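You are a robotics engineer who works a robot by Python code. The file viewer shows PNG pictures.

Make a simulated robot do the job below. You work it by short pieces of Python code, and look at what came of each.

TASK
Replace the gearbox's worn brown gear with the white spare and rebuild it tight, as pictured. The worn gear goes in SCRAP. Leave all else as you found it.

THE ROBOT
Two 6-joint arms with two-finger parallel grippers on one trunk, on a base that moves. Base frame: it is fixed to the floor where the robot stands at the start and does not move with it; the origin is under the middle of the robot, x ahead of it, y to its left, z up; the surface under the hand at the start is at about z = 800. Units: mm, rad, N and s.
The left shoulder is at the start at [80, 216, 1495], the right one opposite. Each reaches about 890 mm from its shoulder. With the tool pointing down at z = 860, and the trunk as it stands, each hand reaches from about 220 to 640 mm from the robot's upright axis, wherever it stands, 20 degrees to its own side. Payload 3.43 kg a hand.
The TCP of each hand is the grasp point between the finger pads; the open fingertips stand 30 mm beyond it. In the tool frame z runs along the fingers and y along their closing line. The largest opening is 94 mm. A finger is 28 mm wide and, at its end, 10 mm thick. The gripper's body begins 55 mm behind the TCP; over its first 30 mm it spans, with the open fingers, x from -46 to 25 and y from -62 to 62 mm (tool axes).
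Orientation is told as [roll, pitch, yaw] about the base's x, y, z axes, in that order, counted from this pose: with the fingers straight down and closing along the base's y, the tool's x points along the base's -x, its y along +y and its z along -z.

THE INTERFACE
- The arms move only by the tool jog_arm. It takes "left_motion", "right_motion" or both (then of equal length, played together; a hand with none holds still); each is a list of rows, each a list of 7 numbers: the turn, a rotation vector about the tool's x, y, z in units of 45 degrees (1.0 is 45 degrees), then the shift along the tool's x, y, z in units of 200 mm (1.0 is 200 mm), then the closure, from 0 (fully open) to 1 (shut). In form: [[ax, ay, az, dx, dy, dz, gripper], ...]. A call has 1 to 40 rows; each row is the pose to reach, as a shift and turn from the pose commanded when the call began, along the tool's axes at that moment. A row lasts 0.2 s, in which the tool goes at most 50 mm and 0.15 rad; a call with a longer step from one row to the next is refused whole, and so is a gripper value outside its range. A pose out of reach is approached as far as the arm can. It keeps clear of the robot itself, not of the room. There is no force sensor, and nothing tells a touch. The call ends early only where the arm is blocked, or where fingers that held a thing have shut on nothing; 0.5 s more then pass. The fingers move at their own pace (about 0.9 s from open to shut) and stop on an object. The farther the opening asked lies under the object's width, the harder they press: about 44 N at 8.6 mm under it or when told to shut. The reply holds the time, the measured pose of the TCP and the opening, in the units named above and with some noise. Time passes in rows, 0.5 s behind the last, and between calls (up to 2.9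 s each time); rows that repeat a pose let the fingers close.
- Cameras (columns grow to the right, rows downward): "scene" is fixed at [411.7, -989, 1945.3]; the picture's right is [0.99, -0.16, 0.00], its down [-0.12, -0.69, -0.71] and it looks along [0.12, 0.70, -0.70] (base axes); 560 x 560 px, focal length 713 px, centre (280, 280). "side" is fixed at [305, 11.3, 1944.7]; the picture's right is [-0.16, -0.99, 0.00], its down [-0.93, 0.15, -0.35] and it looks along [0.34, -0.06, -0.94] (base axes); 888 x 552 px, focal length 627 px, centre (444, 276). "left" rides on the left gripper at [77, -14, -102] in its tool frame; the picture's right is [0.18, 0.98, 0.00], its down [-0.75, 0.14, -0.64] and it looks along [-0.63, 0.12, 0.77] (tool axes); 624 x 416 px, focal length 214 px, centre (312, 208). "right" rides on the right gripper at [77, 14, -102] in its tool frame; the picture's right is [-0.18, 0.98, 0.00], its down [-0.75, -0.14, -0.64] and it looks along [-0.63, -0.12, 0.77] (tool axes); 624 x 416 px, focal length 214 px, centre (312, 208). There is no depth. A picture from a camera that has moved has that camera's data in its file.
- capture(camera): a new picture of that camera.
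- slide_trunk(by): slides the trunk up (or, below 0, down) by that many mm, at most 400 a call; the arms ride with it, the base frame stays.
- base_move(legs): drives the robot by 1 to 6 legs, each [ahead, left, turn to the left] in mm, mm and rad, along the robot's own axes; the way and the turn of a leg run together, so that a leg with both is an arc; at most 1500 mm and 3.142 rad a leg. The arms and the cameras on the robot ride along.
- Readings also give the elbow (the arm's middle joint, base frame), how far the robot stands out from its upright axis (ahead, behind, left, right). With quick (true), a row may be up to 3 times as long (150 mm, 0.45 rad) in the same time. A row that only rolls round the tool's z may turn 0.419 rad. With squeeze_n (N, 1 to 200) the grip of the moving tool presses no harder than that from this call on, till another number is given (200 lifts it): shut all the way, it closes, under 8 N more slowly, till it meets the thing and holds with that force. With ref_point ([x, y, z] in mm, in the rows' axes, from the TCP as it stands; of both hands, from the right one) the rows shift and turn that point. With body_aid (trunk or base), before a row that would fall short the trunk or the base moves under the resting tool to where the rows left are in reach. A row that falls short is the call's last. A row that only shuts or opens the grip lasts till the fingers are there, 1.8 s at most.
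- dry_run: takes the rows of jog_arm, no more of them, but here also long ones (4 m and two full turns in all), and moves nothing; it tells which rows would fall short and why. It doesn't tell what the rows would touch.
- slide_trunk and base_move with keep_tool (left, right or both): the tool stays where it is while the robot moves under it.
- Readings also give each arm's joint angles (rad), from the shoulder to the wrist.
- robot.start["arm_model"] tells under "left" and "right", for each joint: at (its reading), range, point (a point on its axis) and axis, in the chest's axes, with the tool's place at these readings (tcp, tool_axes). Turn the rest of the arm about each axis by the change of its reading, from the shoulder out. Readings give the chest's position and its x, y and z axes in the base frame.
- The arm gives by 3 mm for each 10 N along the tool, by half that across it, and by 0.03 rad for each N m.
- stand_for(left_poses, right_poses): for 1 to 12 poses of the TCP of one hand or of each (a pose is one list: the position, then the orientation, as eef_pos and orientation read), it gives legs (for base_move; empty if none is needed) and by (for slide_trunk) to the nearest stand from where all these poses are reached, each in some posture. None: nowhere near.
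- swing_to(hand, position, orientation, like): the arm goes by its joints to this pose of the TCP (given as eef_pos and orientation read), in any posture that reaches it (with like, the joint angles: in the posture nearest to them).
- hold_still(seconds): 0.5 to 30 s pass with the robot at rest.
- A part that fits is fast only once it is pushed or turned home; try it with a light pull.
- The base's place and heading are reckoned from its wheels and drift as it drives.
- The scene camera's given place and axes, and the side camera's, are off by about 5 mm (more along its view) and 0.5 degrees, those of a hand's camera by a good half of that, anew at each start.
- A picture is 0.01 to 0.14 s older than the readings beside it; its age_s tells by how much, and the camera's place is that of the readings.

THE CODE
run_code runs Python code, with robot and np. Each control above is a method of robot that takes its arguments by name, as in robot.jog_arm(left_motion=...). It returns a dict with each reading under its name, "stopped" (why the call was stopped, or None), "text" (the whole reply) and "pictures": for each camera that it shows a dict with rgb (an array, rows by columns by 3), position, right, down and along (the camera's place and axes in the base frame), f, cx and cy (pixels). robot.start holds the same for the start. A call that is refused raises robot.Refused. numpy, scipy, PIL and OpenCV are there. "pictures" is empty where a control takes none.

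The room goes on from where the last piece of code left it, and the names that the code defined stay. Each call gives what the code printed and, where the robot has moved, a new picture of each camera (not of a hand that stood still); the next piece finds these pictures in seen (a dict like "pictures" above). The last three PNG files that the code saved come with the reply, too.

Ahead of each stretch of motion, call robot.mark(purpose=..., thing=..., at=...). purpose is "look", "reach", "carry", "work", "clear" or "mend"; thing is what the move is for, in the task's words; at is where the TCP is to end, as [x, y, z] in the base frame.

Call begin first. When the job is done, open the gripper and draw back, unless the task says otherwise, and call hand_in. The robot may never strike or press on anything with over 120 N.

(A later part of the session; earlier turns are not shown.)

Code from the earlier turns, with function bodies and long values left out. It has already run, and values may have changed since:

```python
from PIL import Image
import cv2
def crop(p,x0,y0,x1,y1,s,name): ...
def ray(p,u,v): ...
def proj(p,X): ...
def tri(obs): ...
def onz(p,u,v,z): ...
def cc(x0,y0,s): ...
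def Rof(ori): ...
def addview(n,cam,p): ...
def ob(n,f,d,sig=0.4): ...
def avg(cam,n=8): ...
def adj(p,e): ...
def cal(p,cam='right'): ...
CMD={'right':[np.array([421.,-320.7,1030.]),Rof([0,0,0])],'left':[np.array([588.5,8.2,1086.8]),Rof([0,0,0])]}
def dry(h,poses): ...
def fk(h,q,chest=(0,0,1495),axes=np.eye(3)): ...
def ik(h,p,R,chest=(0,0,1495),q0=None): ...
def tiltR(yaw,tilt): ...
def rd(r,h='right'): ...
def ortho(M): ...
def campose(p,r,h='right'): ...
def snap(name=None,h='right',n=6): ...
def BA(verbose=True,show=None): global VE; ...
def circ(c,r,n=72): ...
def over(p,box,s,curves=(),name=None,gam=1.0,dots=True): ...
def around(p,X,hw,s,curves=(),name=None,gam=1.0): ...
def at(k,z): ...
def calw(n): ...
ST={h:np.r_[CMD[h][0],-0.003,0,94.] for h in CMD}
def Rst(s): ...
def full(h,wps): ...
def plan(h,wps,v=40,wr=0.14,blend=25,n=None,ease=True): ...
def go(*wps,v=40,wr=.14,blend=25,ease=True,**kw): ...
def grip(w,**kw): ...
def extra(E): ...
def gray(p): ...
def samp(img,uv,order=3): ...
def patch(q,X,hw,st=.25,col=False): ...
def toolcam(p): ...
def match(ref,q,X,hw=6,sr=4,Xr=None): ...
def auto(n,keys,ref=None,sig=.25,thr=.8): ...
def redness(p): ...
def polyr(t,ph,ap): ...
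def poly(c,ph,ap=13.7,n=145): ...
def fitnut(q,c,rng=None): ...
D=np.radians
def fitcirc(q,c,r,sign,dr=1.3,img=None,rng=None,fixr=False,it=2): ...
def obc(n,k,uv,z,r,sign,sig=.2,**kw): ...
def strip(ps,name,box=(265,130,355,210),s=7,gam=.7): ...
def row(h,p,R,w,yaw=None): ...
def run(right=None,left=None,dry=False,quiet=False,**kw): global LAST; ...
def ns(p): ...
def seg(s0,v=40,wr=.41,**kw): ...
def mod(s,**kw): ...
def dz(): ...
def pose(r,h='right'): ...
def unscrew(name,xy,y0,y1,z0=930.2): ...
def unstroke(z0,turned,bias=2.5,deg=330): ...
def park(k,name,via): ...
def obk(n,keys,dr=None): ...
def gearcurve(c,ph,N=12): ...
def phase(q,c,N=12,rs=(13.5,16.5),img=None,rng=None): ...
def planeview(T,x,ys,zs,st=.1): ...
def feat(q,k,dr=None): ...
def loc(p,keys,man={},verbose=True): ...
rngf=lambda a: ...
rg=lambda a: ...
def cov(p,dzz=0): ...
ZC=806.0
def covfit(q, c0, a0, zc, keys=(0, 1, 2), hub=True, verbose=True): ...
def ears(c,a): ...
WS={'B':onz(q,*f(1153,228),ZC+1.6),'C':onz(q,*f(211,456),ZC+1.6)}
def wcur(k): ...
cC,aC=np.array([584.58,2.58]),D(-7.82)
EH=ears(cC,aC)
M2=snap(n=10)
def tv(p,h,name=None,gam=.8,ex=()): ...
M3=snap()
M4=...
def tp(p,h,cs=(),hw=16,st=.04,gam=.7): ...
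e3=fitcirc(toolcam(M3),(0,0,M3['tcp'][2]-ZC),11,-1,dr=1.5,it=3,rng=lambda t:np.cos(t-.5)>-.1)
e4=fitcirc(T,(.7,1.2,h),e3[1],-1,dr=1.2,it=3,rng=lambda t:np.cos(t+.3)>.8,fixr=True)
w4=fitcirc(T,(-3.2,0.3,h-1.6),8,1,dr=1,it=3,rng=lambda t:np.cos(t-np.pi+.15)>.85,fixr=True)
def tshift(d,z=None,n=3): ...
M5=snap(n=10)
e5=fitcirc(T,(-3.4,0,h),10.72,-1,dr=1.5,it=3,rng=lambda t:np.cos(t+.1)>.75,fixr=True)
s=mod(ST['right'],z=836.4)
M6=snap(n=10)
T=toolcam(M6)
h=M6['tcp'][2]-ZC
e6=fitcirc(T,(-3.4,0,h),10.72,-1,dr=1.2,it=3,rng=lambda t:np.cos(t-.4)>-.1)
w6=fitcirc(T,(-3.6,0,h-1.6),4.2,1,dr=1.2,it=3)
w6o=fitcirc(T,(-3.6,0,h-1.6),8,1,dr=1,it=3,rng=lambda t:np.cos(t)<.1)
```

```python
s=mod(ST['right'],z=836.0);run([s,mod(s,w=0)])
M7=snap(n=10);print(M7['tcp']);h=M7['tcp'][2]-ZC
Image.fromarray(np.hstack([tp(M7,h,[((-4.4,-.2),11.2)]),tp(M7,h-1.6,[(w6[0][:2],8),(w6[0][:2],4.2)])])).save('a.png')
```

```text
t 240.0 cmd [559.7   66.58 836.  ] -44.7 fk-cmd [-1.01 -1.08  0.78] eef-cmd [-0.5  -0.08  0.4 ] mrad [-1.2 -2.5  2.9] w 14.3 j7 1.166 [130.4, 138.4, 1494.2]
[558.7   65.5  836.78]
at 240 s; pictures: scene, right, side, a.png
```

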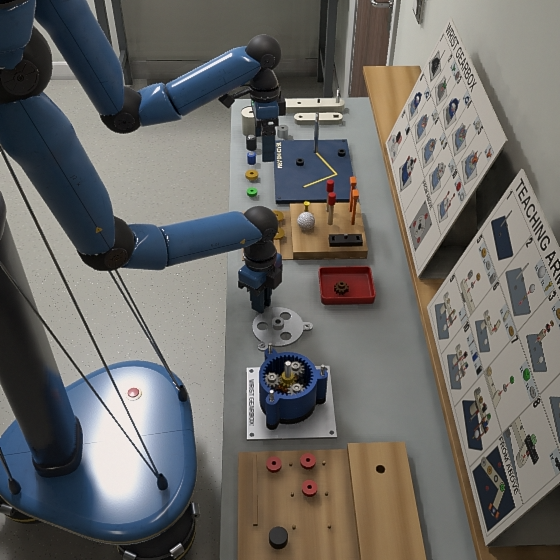

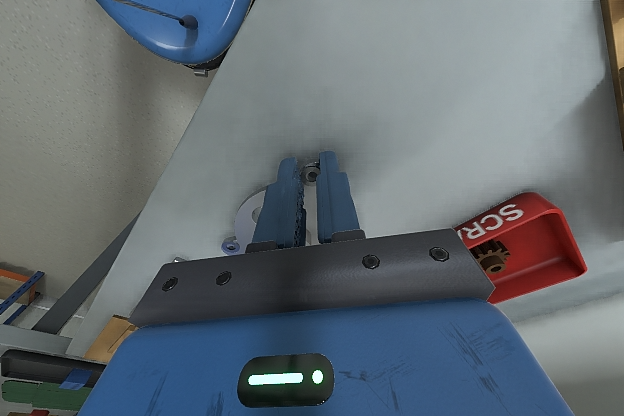

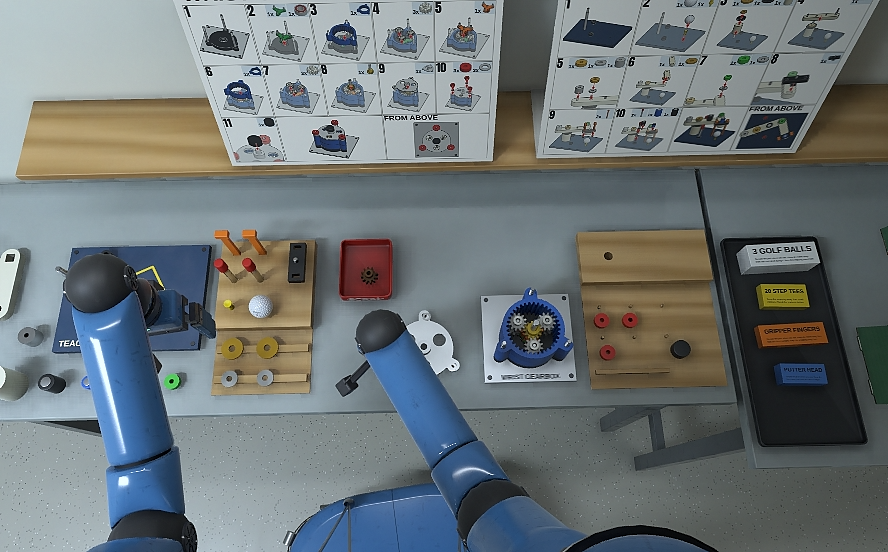

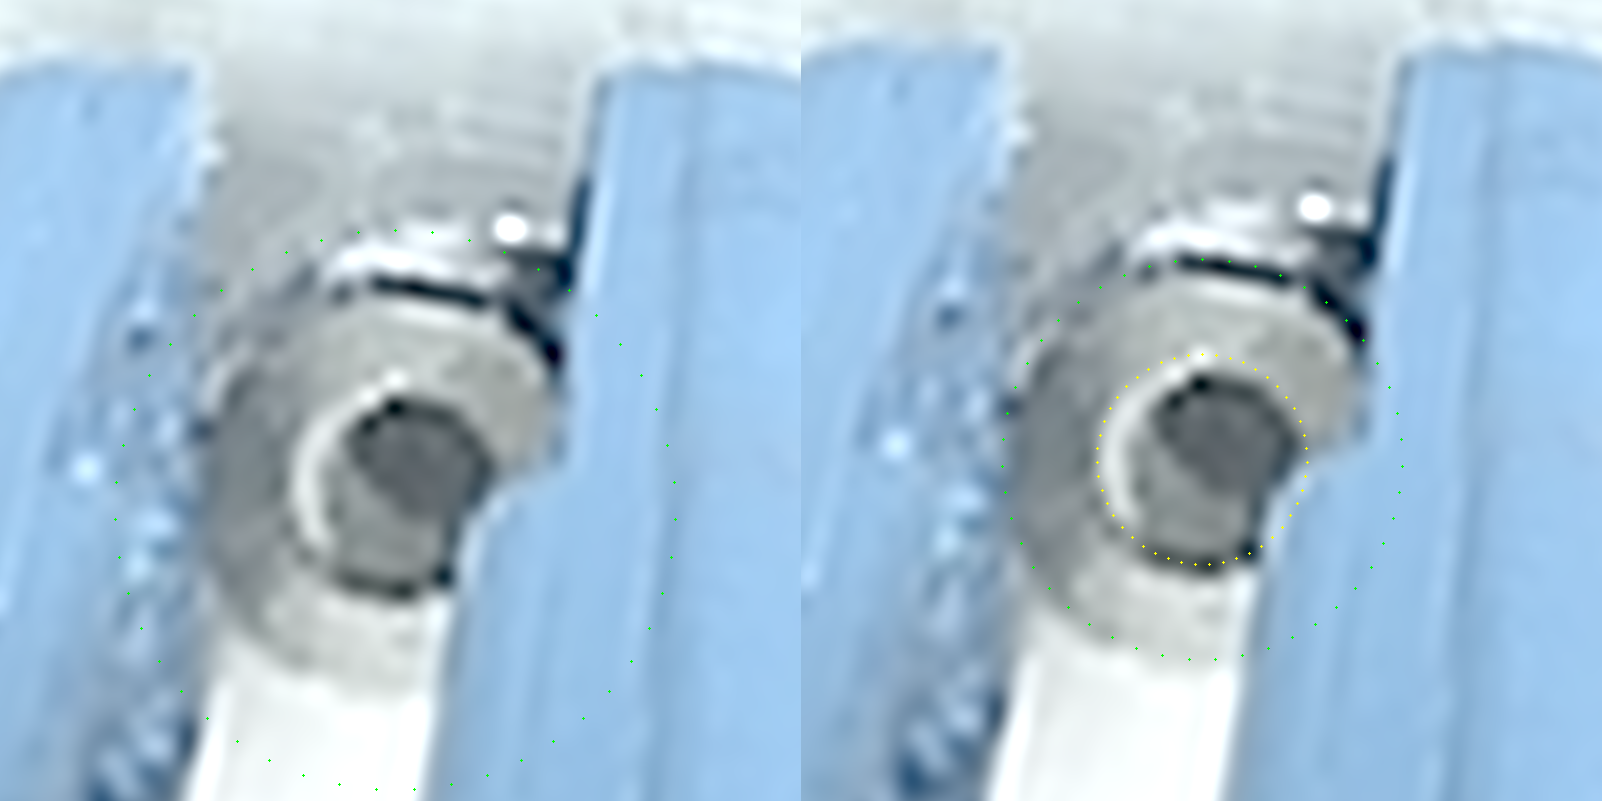

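```python
def shift(a,b,box,sr=8):
    x0,y0,x1,y1=box;up=lambda i:cv2.resize(i.astype(np.float32),None,fx=6,fy=6,interpolation=cv2.INTER_CUBIC)
    m=cv2.matchTemplate(up(gray(b)[y0-sr:y1+sr,x0-sr:x1+sr]),up(gray(a)[y0:y1,x0:x1]),cv2.TM_CCOEFF_NORMED);i,j=np.unravel_index(m.argmax(),m.shape);return np.array([j/6-sr,i/6-sr]),round(float(m.max()),2)
for n,p in zip('234567',(M2,M3,M4,M5,M6,M7)):
    print(n,p['tcp'],'bin',shift(M4,p,(480,195,560,230)),'base',shift(M4,p,(170,30,235,80)),'earC',shift(M4,p,(218,228,242,252)),'disc',shift(M4,p,(228,185,258,230)))
Image.fromarray(np.vstack([np.hstack([over(p,(205,140,375,265),4,[],None,.8) for p in r]) for r in((M3,M4),(M6,M7))])).save('a.png')
```

```text
2 [560.67  61.83 836.08] bin (array([-0.5,  0.5]), 0.98) base (array([-1.33,  0.17]), 0.91) earC (array([-7.17,  8.  ]), 0.53) disc (array([-0.67,  8.  ]), 0.36)
3 [559.8   61.92 836.92] bin (array([0.83, 1.  ]), 0.99) base (array([ 0.83, -0.17]), 0.95) earC (array([-7.17,  8.  ]), 0.53) disc (array([0.5, 8. ]), 0.37)
4 [559.29  61.29 836.33] bin (array([0., 0.]), 1.0) base (array([0., 0.]), 1.0) earC (array([0., 0.]), 1.0) disc (array([0., 0.]), 1.0)
5 [557.96  65.64 837.54] bin (array([-6.,  3.]), 0.97) base (array([3.67, 2.5 ]), 0.87) earC (array([0., 2.]), 0.96) disc (array([-0.5 ,  3.33]), 0.92)
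6 [557.73  65.54 837.17] bin (array([-4.67,  3.67]), 0.97) base (array([4.17, 2.67]), 0.86) earC (array([0.17, 2.5 ]), 0.63) disc (array([-8.  ,  5.17]), 0.43)
7 [558.7   65.5  836.78] bin (array([-4.5,  4. ]), 0.98) base (array([3.17, 2.  ]), 0.89) earC (array([0.5 , 2.17]), 0.94) disc (array([1. , 3.5]), 0.81)
at 240 s; pictures: a.png
```

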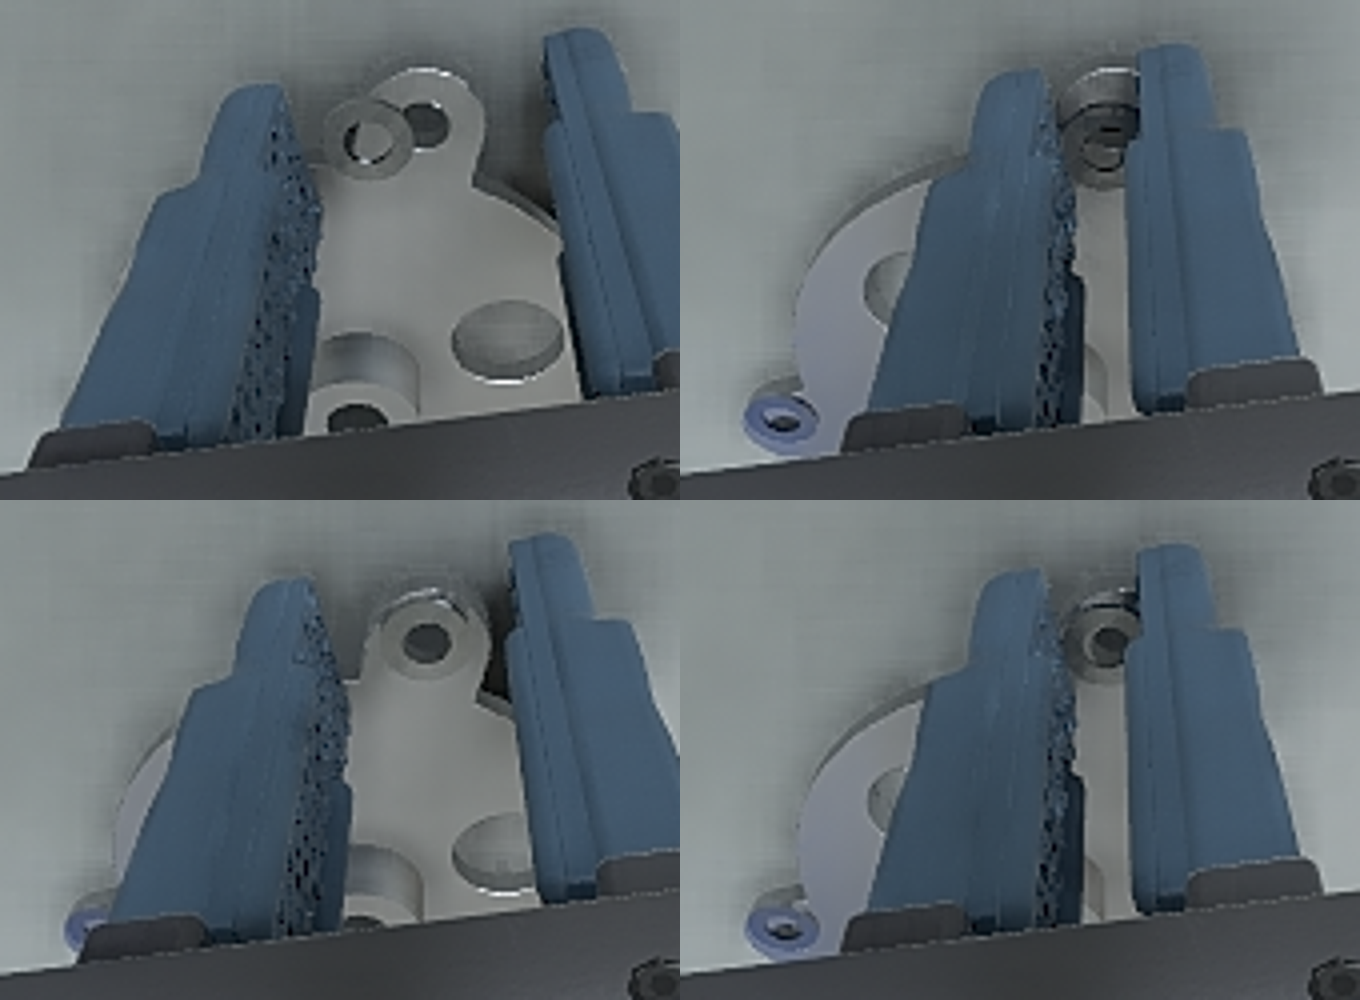

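```python
s=mod(ST['right'],z=837.0);e=s.copy();e[:2]+=(CMD['right'][1]@np.r_[-1.7,1.5,0])[:2];run([s,(s+e)/2,e])
M8=snap(n=10);print(M8['tcp']);h=M8['tcp'][2]-ZC-.3
for n,p in zip('578',(M5,M7,M8)):
    print(n,p['tcp'],'bin',shift(M7,p,(480,195,560,230)),'base',shift(M7,p,(170,30,235,80)),'earC',shift(M7,p,(218,228,242,252)),'disc',shift(M7,p,(228,185,258,230)))
Image.fromarray(np.hstack([tp(M8,h,[((-2.7,0),11.2),((-2.7,0),4.9)]),tp(M8,28.8,[((-2.7,0),8),((-2.7,0),4.2)])])).save('a.png')
```

```text
t 240.9 cmd [561.97  66.45 837.  ] -44.7 fk-cmd [-2.43 -0.17 -0.16] eef-cmd [-1.77 -0.35 -1.3 ] mrad [-0.6  1.   2.5] w 14.3 j7 1.166 [130.6, 138.4, 1494.2]
[559.54  66.28 836.84]
5 [557.96  65.64 837.54] bin (array([-1.5, -1. ]), 0.99) base (array([0.17, 0.33]), 0.97) earC (array([-0.5,  0. ]), 0.96) disc (array([-1. , -0.5]), 0.87)
7 [558.7   65.5  836.78] bin (array([0., 0.]), 1.0) base (array([0., 0.]), 1.0) earC (array([0., 0.]), 1.0) disc (array([0., 0.]), 1.0)
8 [559.54  66.28 836.84] bin (array([-1.83, -1.  ]), 0.99) base (array([-2.83, -0.67]), 0.89) earC (array([-1.67, -0.83]), 0.96) disc (array([-1.83, -1.  ]), 0.84)
at 241 s; pictures: scene, side, a.png
```

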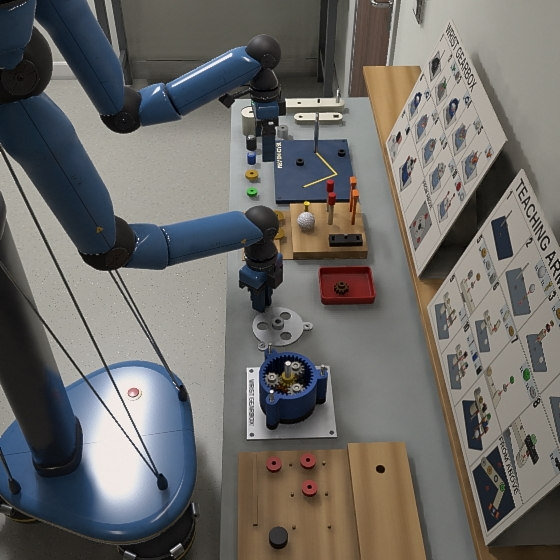

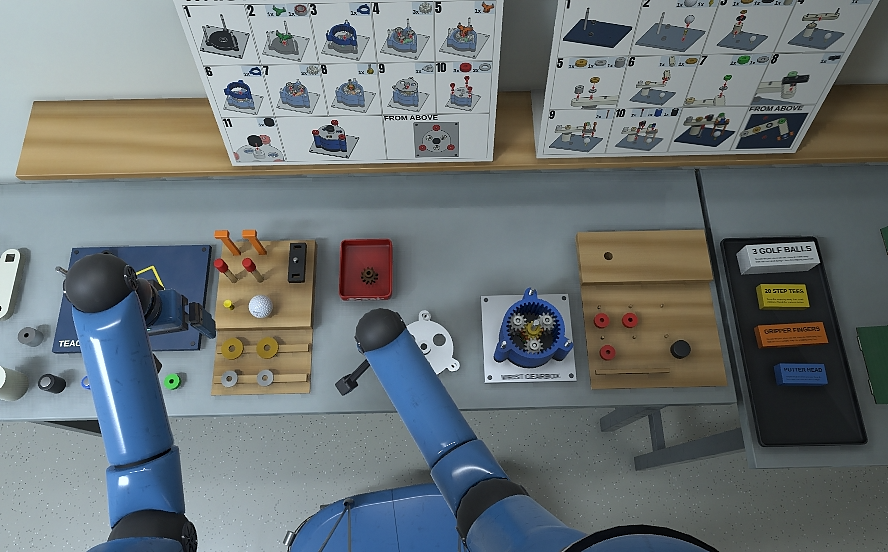

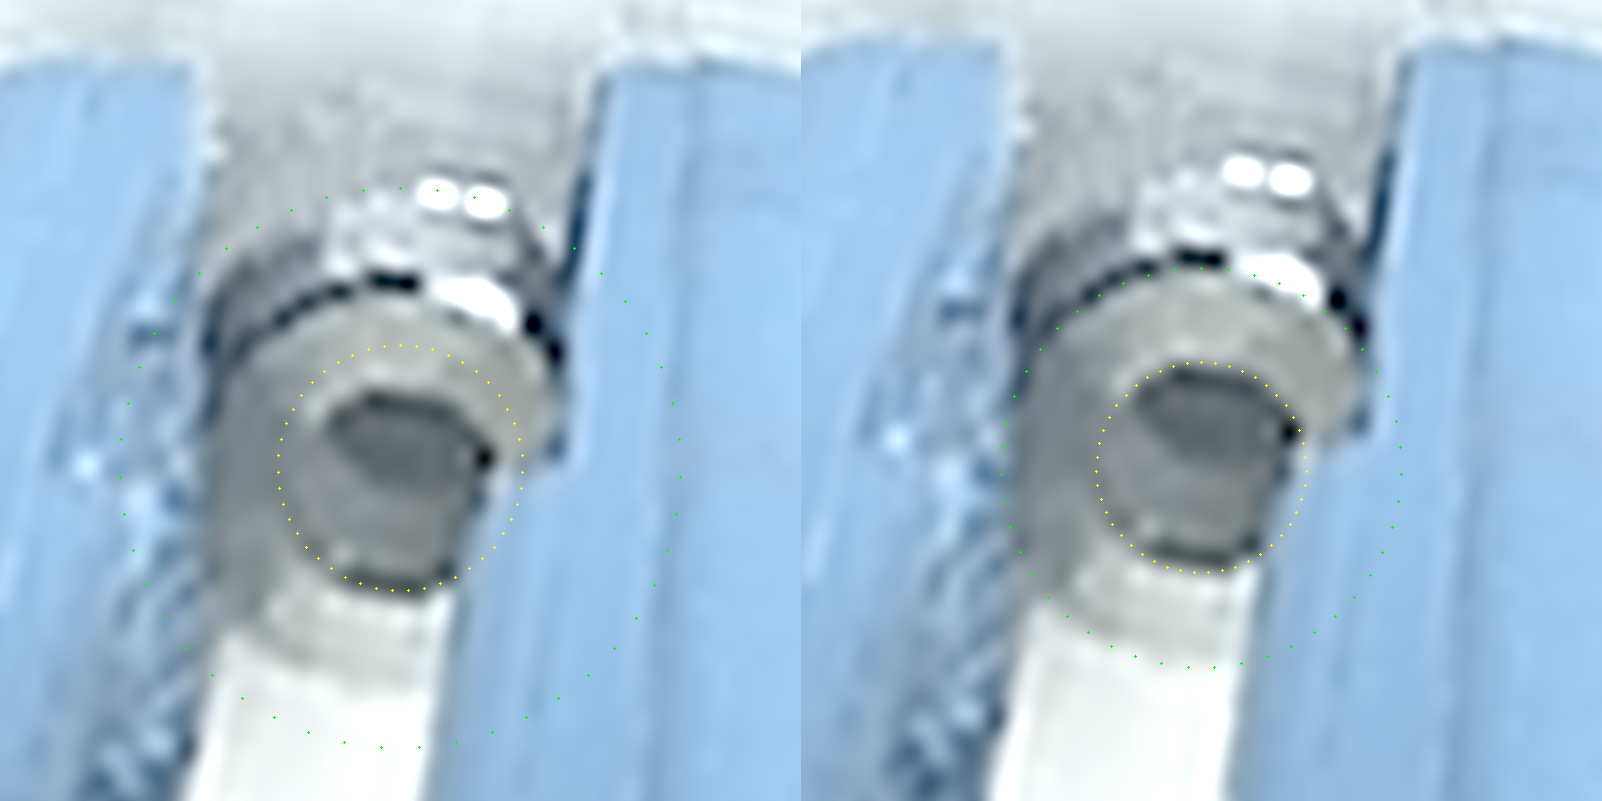

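```python
grip(34)
M9=snap(n=10);print(M9['tcp']);T=toolcam(M9);h=M9['tcp'][2]-ZC-.2
w9=fitcirc(T,(-2.7,0,h-1.6),4.2,1,dr=1.2,it=3);e9=fitcirc(T,(-2.7,0,h),11.2,-1,dr=1.2,it=3,rng=lambda t:np.cos(t-.4)>-.1,fixr=True);print(e9,w9)
Image.fromarray(np.hstack([tp(M9,h,[(w9[0][:2],11.2)]),tp(M9,h-1.6,[(w9[0][:2],8),(w9[0][:2],4.2)])])).save('a.png')
```

```text
t 241.7 cmd [561.97  66.45 837.  ] -44.7 fk-cmd [-2.25 -0.09  0.45] eef-cmd [-0.87 -0.35  0.5 ] mrad [-0.6  1.   2.5] w 33.4 j7 1.166 [130.6, 138.5, 1494.2]
[559.72  66.35 837.45]
(array([-2.89, -0.44, 31.25]), np.float64(11.2), np.float64(0.25775327305576834)) (array([-2.55, -0.01, 29.65]), np.float64(4.215720989558046), np.float64(0.05142134104267582))
at 242 s; pictures: scene, right, side, a.png
```

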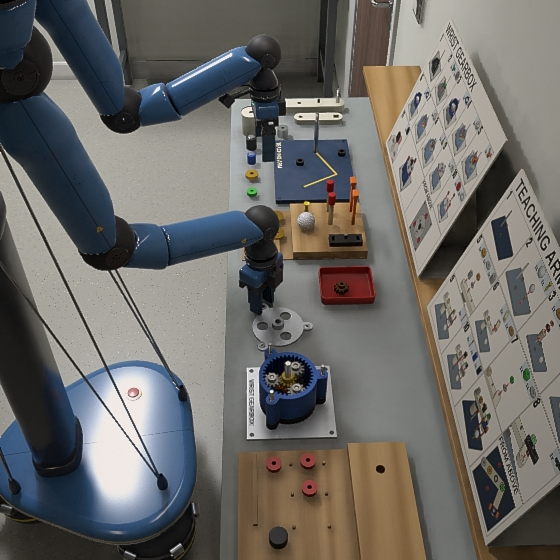

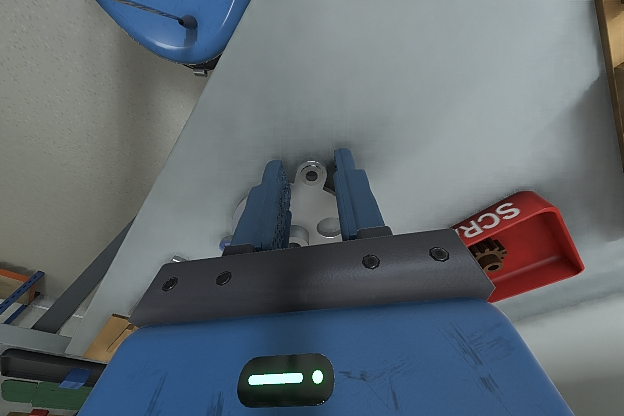

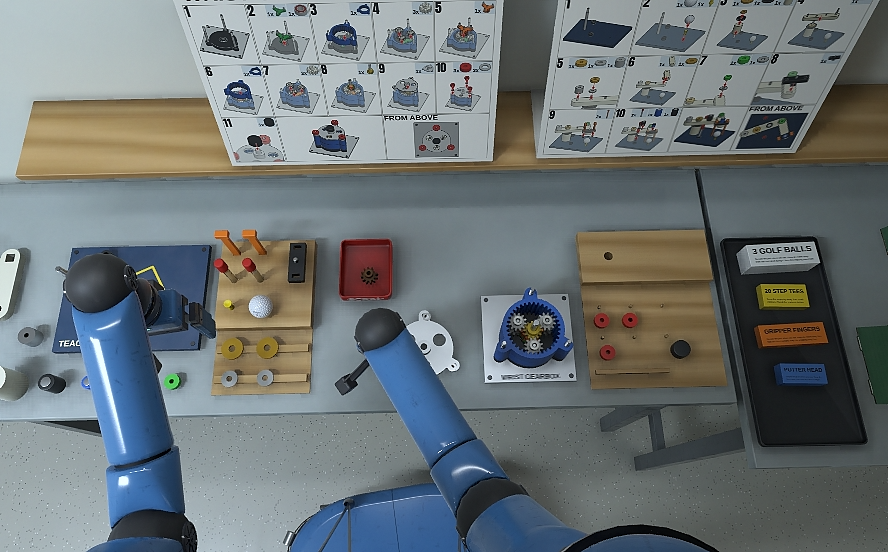

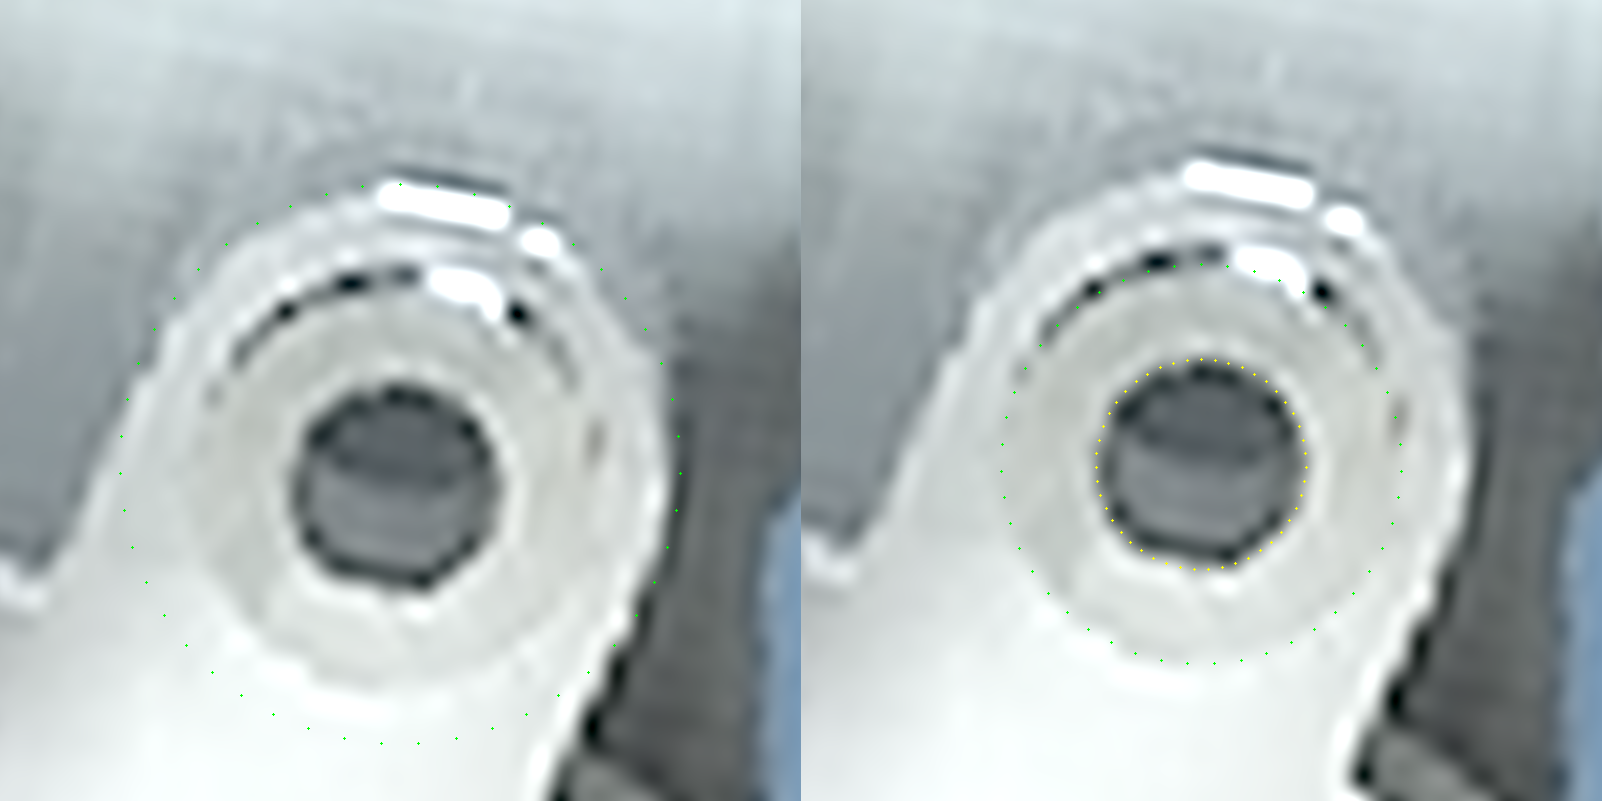

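```python
robot.mark(purpose='mend',thing="washer on the cover's far ear",at=[*WS['A'][:2],837])
go(dict(z=866),dict(p=(*(WS['A'][:2]+[1.3,.3]),866),yaw=D(-8),w=30),dict(z=841),v=25,blend=14)
def wmeas(p,k,keys,guess,zoff=0,show='a.png'):
    global cC,aC,EH
    q=cal(p);cC,aC=covfit(q,cC,aC,ZC+zoff,keys=keys);EH=ears(cC,aC)
    tl=lambda w,z:p['R'].T@(np.r_[w[:2],z]-p['tcp'])
    eh=tl(EH[k],ZC+zoff);print('tcp',p['tcp'],'hole in tool',eh)
    Image.fromarray(np.hstack([tp(p,eh[2],[(eh[:2],11),(eh[:2],4.9)]),tp(p,eh[2]-1.6,[(guess,8),(guess,4.2)])])).save(show);return eh
MA=snap(n=10);eh=wmeas(MA,'A',(1,2),(0,0))
```

```text
t 244.0 cmd [645.68  -9.66 841.  ] -8.0 fk-cmd [-2.38 -0.61 -0.16] eef-cmd [-1.38  0.46 -0.8 ] mrad [ 1.2  4.3 -3.5] w 30.6 j7 0.295 [130.5, 138.5, 1494.2]
win 1 [605.66  29.7 ] 12.17 0.05
win 2 [596.63 -26.45] 12.14 0.06
hub [585.04   4.12] 6.45 0.05
cover [584.88   4.2 ] -9.1 [ 0.1   0.19  0.06 -0.27 -0.15  0.08]
tcp [643.29 -10.28 840.84] hole in tool [-3.97  4.98 34.82]
at 244 s; pictures: scene, right, side, a.png
```

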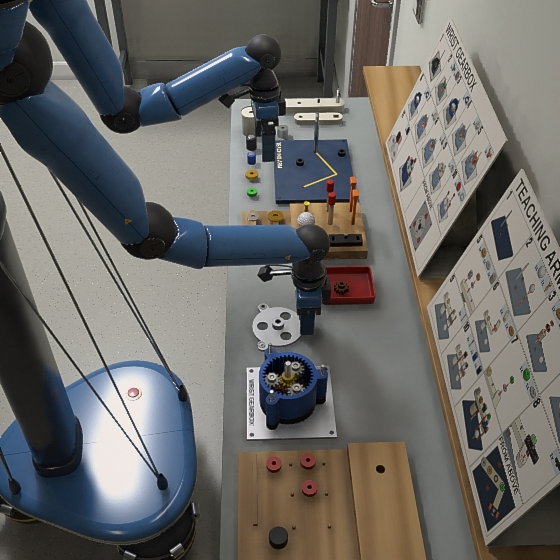

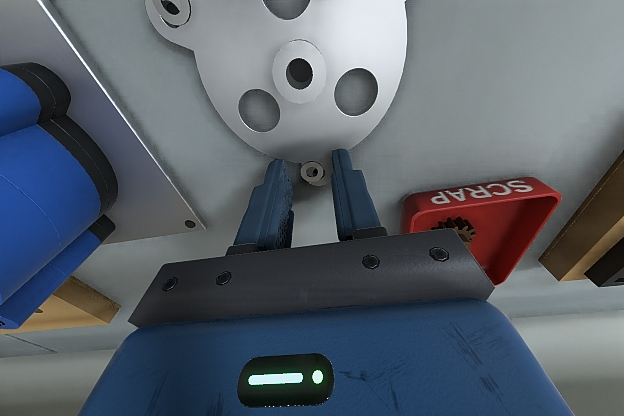

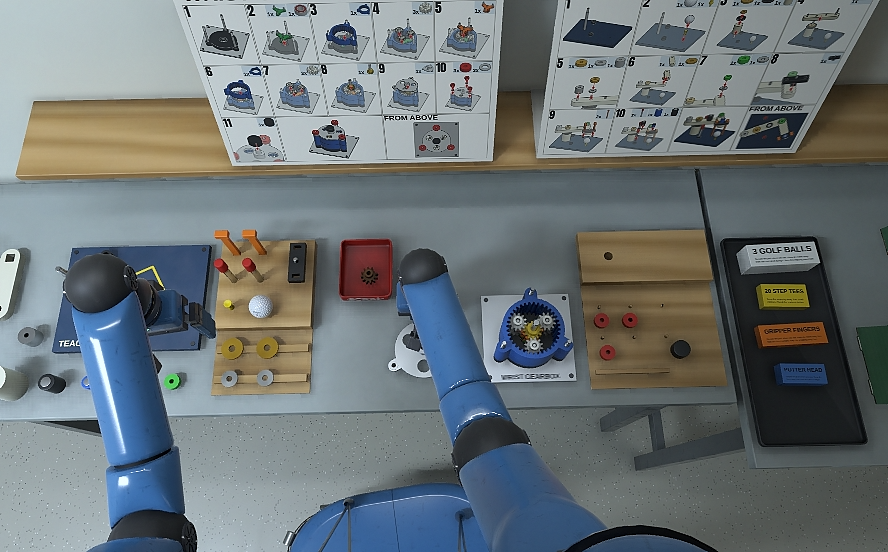

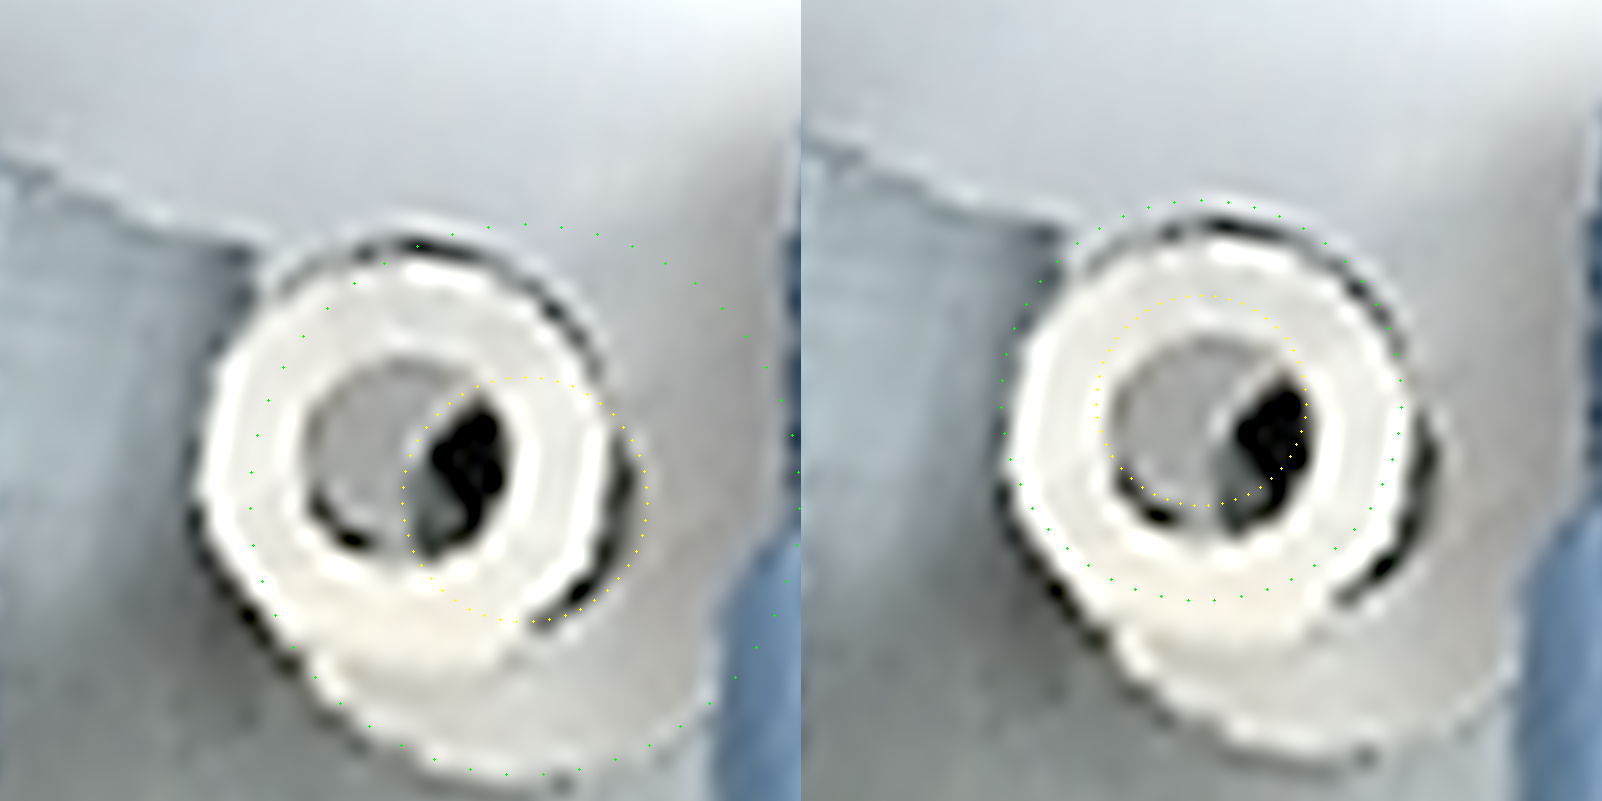

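```python
s=ST['right'].copy();s[1]+=.3;run([mod(s,z=839),mod(s,z=837.5),mod(s,z=836.7),mod(s,z=836.7)])
MA1=snap(n=8);eh=wmeas(MA1,'A',(1,2),(0,0),show='b.png')
grip(0)
MA2=snap(n=10);eh=wmeas(MA2,'A',(1,2),(0,0))
```

```text
t 245.0 cmd [645.68  -9.36 836.7 ] -8.0 fk-cmd [-0.31 -0.6   0.66] eef-cmd [-0.08 -0.34 -0.2 ] mrad [ 1.4  2.3 -5.6] w 30.6 j7 0.297 [130.6, 138.5, 1494.2]
win 1 [606.94  30.19] 12.21 0.05
win 2 [597.82 -26.31] 12.25 0.05
hub [586.18   4.46] 6.5 0.05
cover [586.08   4.53] -9.14 [ 0.04  0.02  0.06 -0.09 -0.1   0.07]
tcp [645.37  -9.96 837.36] hole in tool [-3.01  4.82 31.36]
t 247.2 cmd [645.68  -9.36 836.7 ] -8.0 fk-cmd [-0.47 -1.07  0.07] eef-cmd [ 0.22 -0.84 -0.3 ] mrad [1.5 2.3 4.4] w 0.2 j7 0.286 [130.5, 138.5, 1494.2]
win 1 [606.3   29.78] 12.16 0.05
win 2 [597.08 -26.44] 12.18 0.05
hub [585.57   4.25] 6.46 0.05
cover [585.43   4.31] -9.29 [ 0.09  0.15  0.05 -0.21 -0.14  0.06]
tcp [645.2  -10.43 836.77] hole in tool [-2.54  4.81 30.77]
at 247 s; pictures: scene, right, side, b.png, a.png
```

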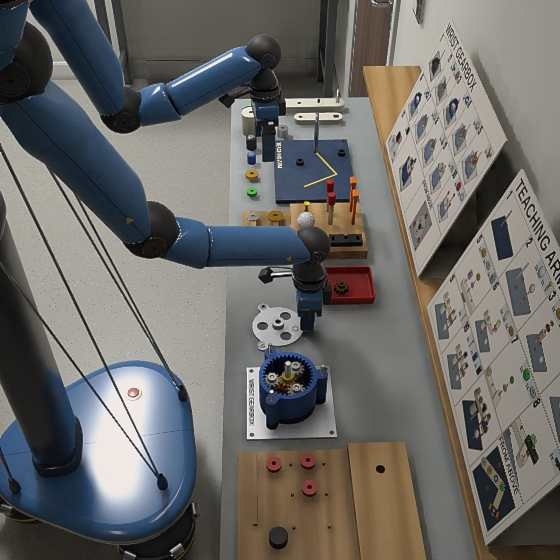

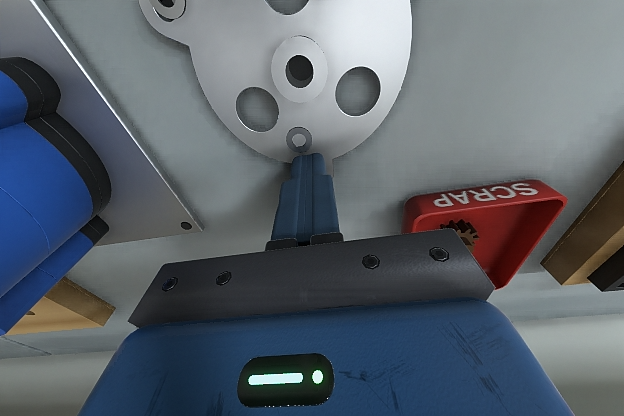

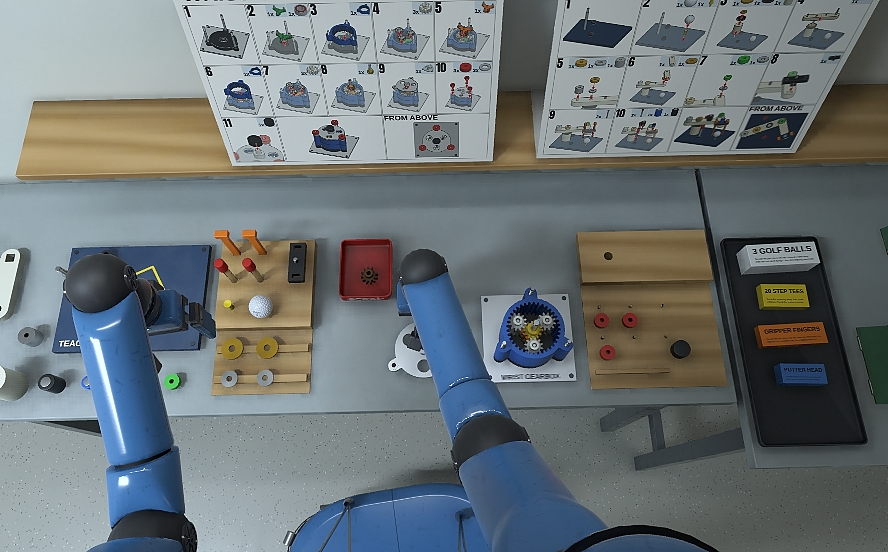

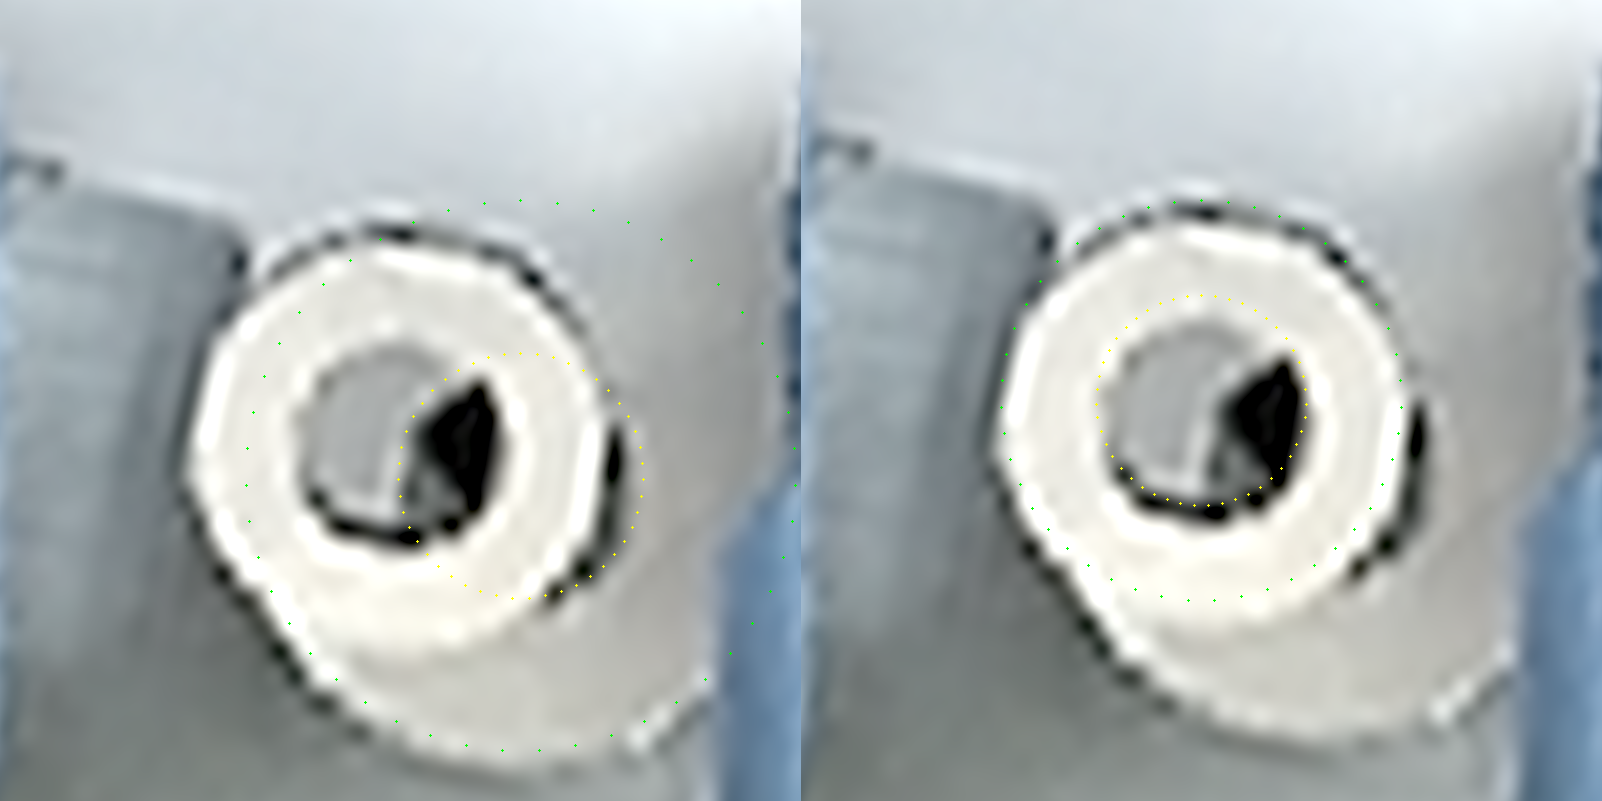

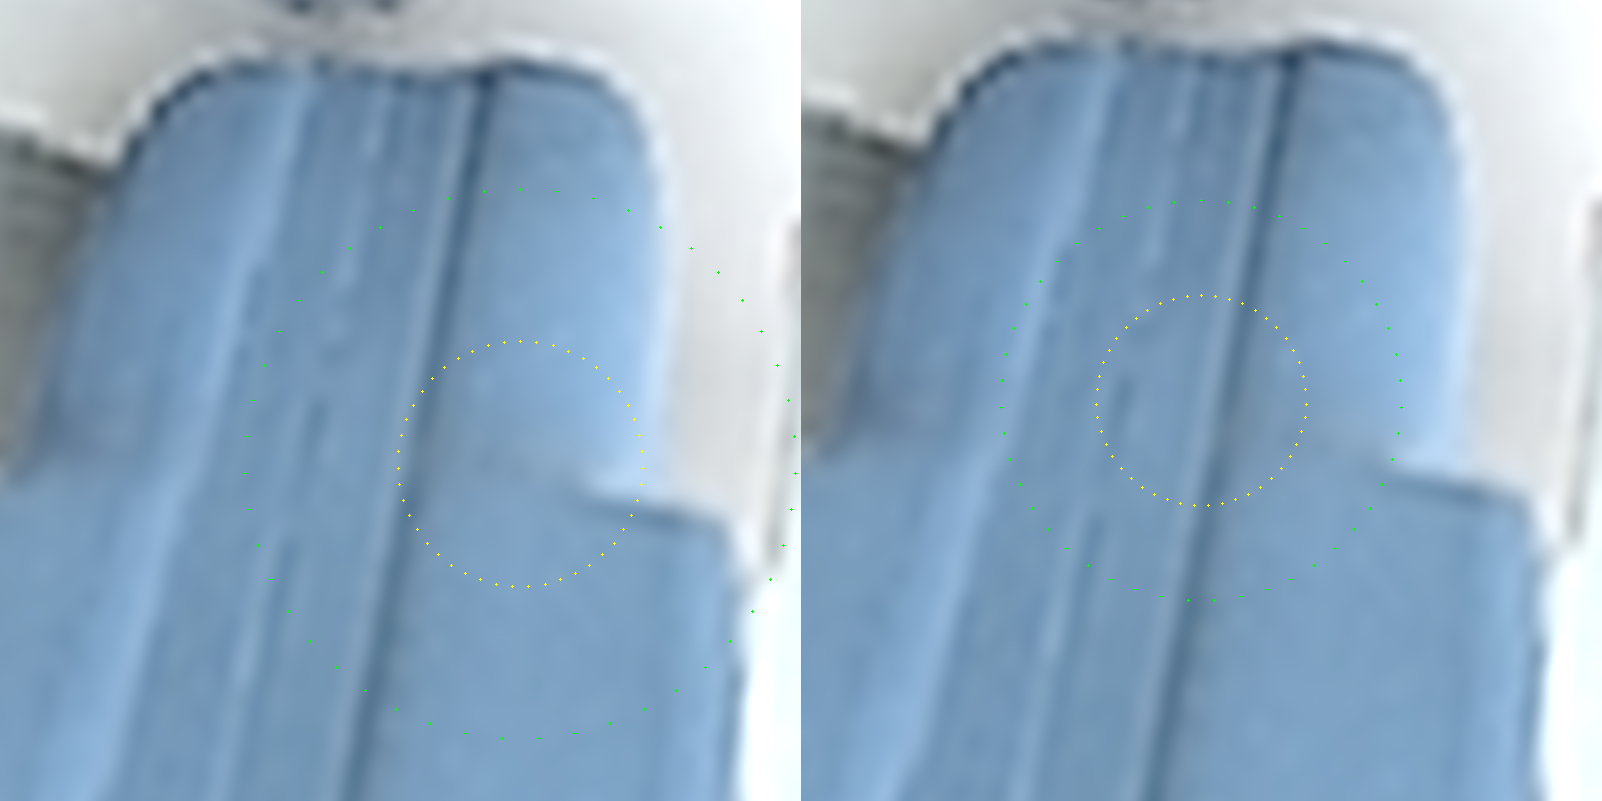

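```python
def hvis(p,keys=(1,2)):
    # height of TCP over the cover from the spacing of two windows
    q=cal(p);W=[]
    for i in keys:
        a=D([180,60,-60][i])+aC;W.append(fitcirc(q,np.r_[cC+33*np.array([np.cos(a),np.sin(a)]),ZC],12.1,1,dr=2,it=3)[0])
    H=q['position'][2]-ZC;d=H*(57.16/np.linalg.norm(W[0]-W[1])-1);print('h fk',round(p['tcp'][2]-ZC,2),'h vis',round(p['tcp'][2]-ZC+d,2));return -d
zo=hvis(MA2);T=toolcam(MA2);wc=fitcirc(T,onz(T,299,140,29.6),4.2,-1,dr=1.5,it=3);print(wc,fitcirc(T,wc[0],8,1,dr=1,it=3))
xy=ST['right'][:2]+(CMD['right'][1]@np.r_[wc[0][:2],0])[:2]
s=mod(ST['right'],z=841);t=[mod(s,z=839),s,mod(s,w=26)];t+=seg(t[-1],v=10,p=xy);t+=[mod(t[-1],z=z) for z in(839,837.3,836.2,835.6)]
run(t)
MA3=snap(n=8);eh=wmeas(MA3,'A',(1,2),(0,0));hvis(MA3)
```

```text
h fk 30.77 h vis 31.2
(array([24.52, -2.76, 29.6 ]), np.float64(4.101374721992387), np.float64(0.09840977180547394)) (array([24.44, -2.72, 29.6 ]), np.float64(8.23446935036636), np.float64(0.09552826167143014))
t 250.4 cmd [621.01  -8.69 835.6 ] -8.0 fk-cmd [-0.39 -0.42  1.13] eef-cmd [-1.41  0.69 -0.3 ] mrad [1.6 1.4 4.5] w 26.1 j7 0.298 [129.6, 138.5, 1494.6]
win 1 [607.19  29.14] 12.11 0.05
win 2 [597.87 -27.12] 12.1 0.1
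hub [586.51   3.64] 6.45 0.05
cover [586.3    3.69] -9.39 [ 0.12  0.13  0.08 -0.18 -0.2   0.05]
tcp [620.62  -9.1  836.73] hole in tool [-28.     6.17  30.69]
h fk 30.73 h vis 31.04
at 250 s; pictures: scene, right, side, a.png
```

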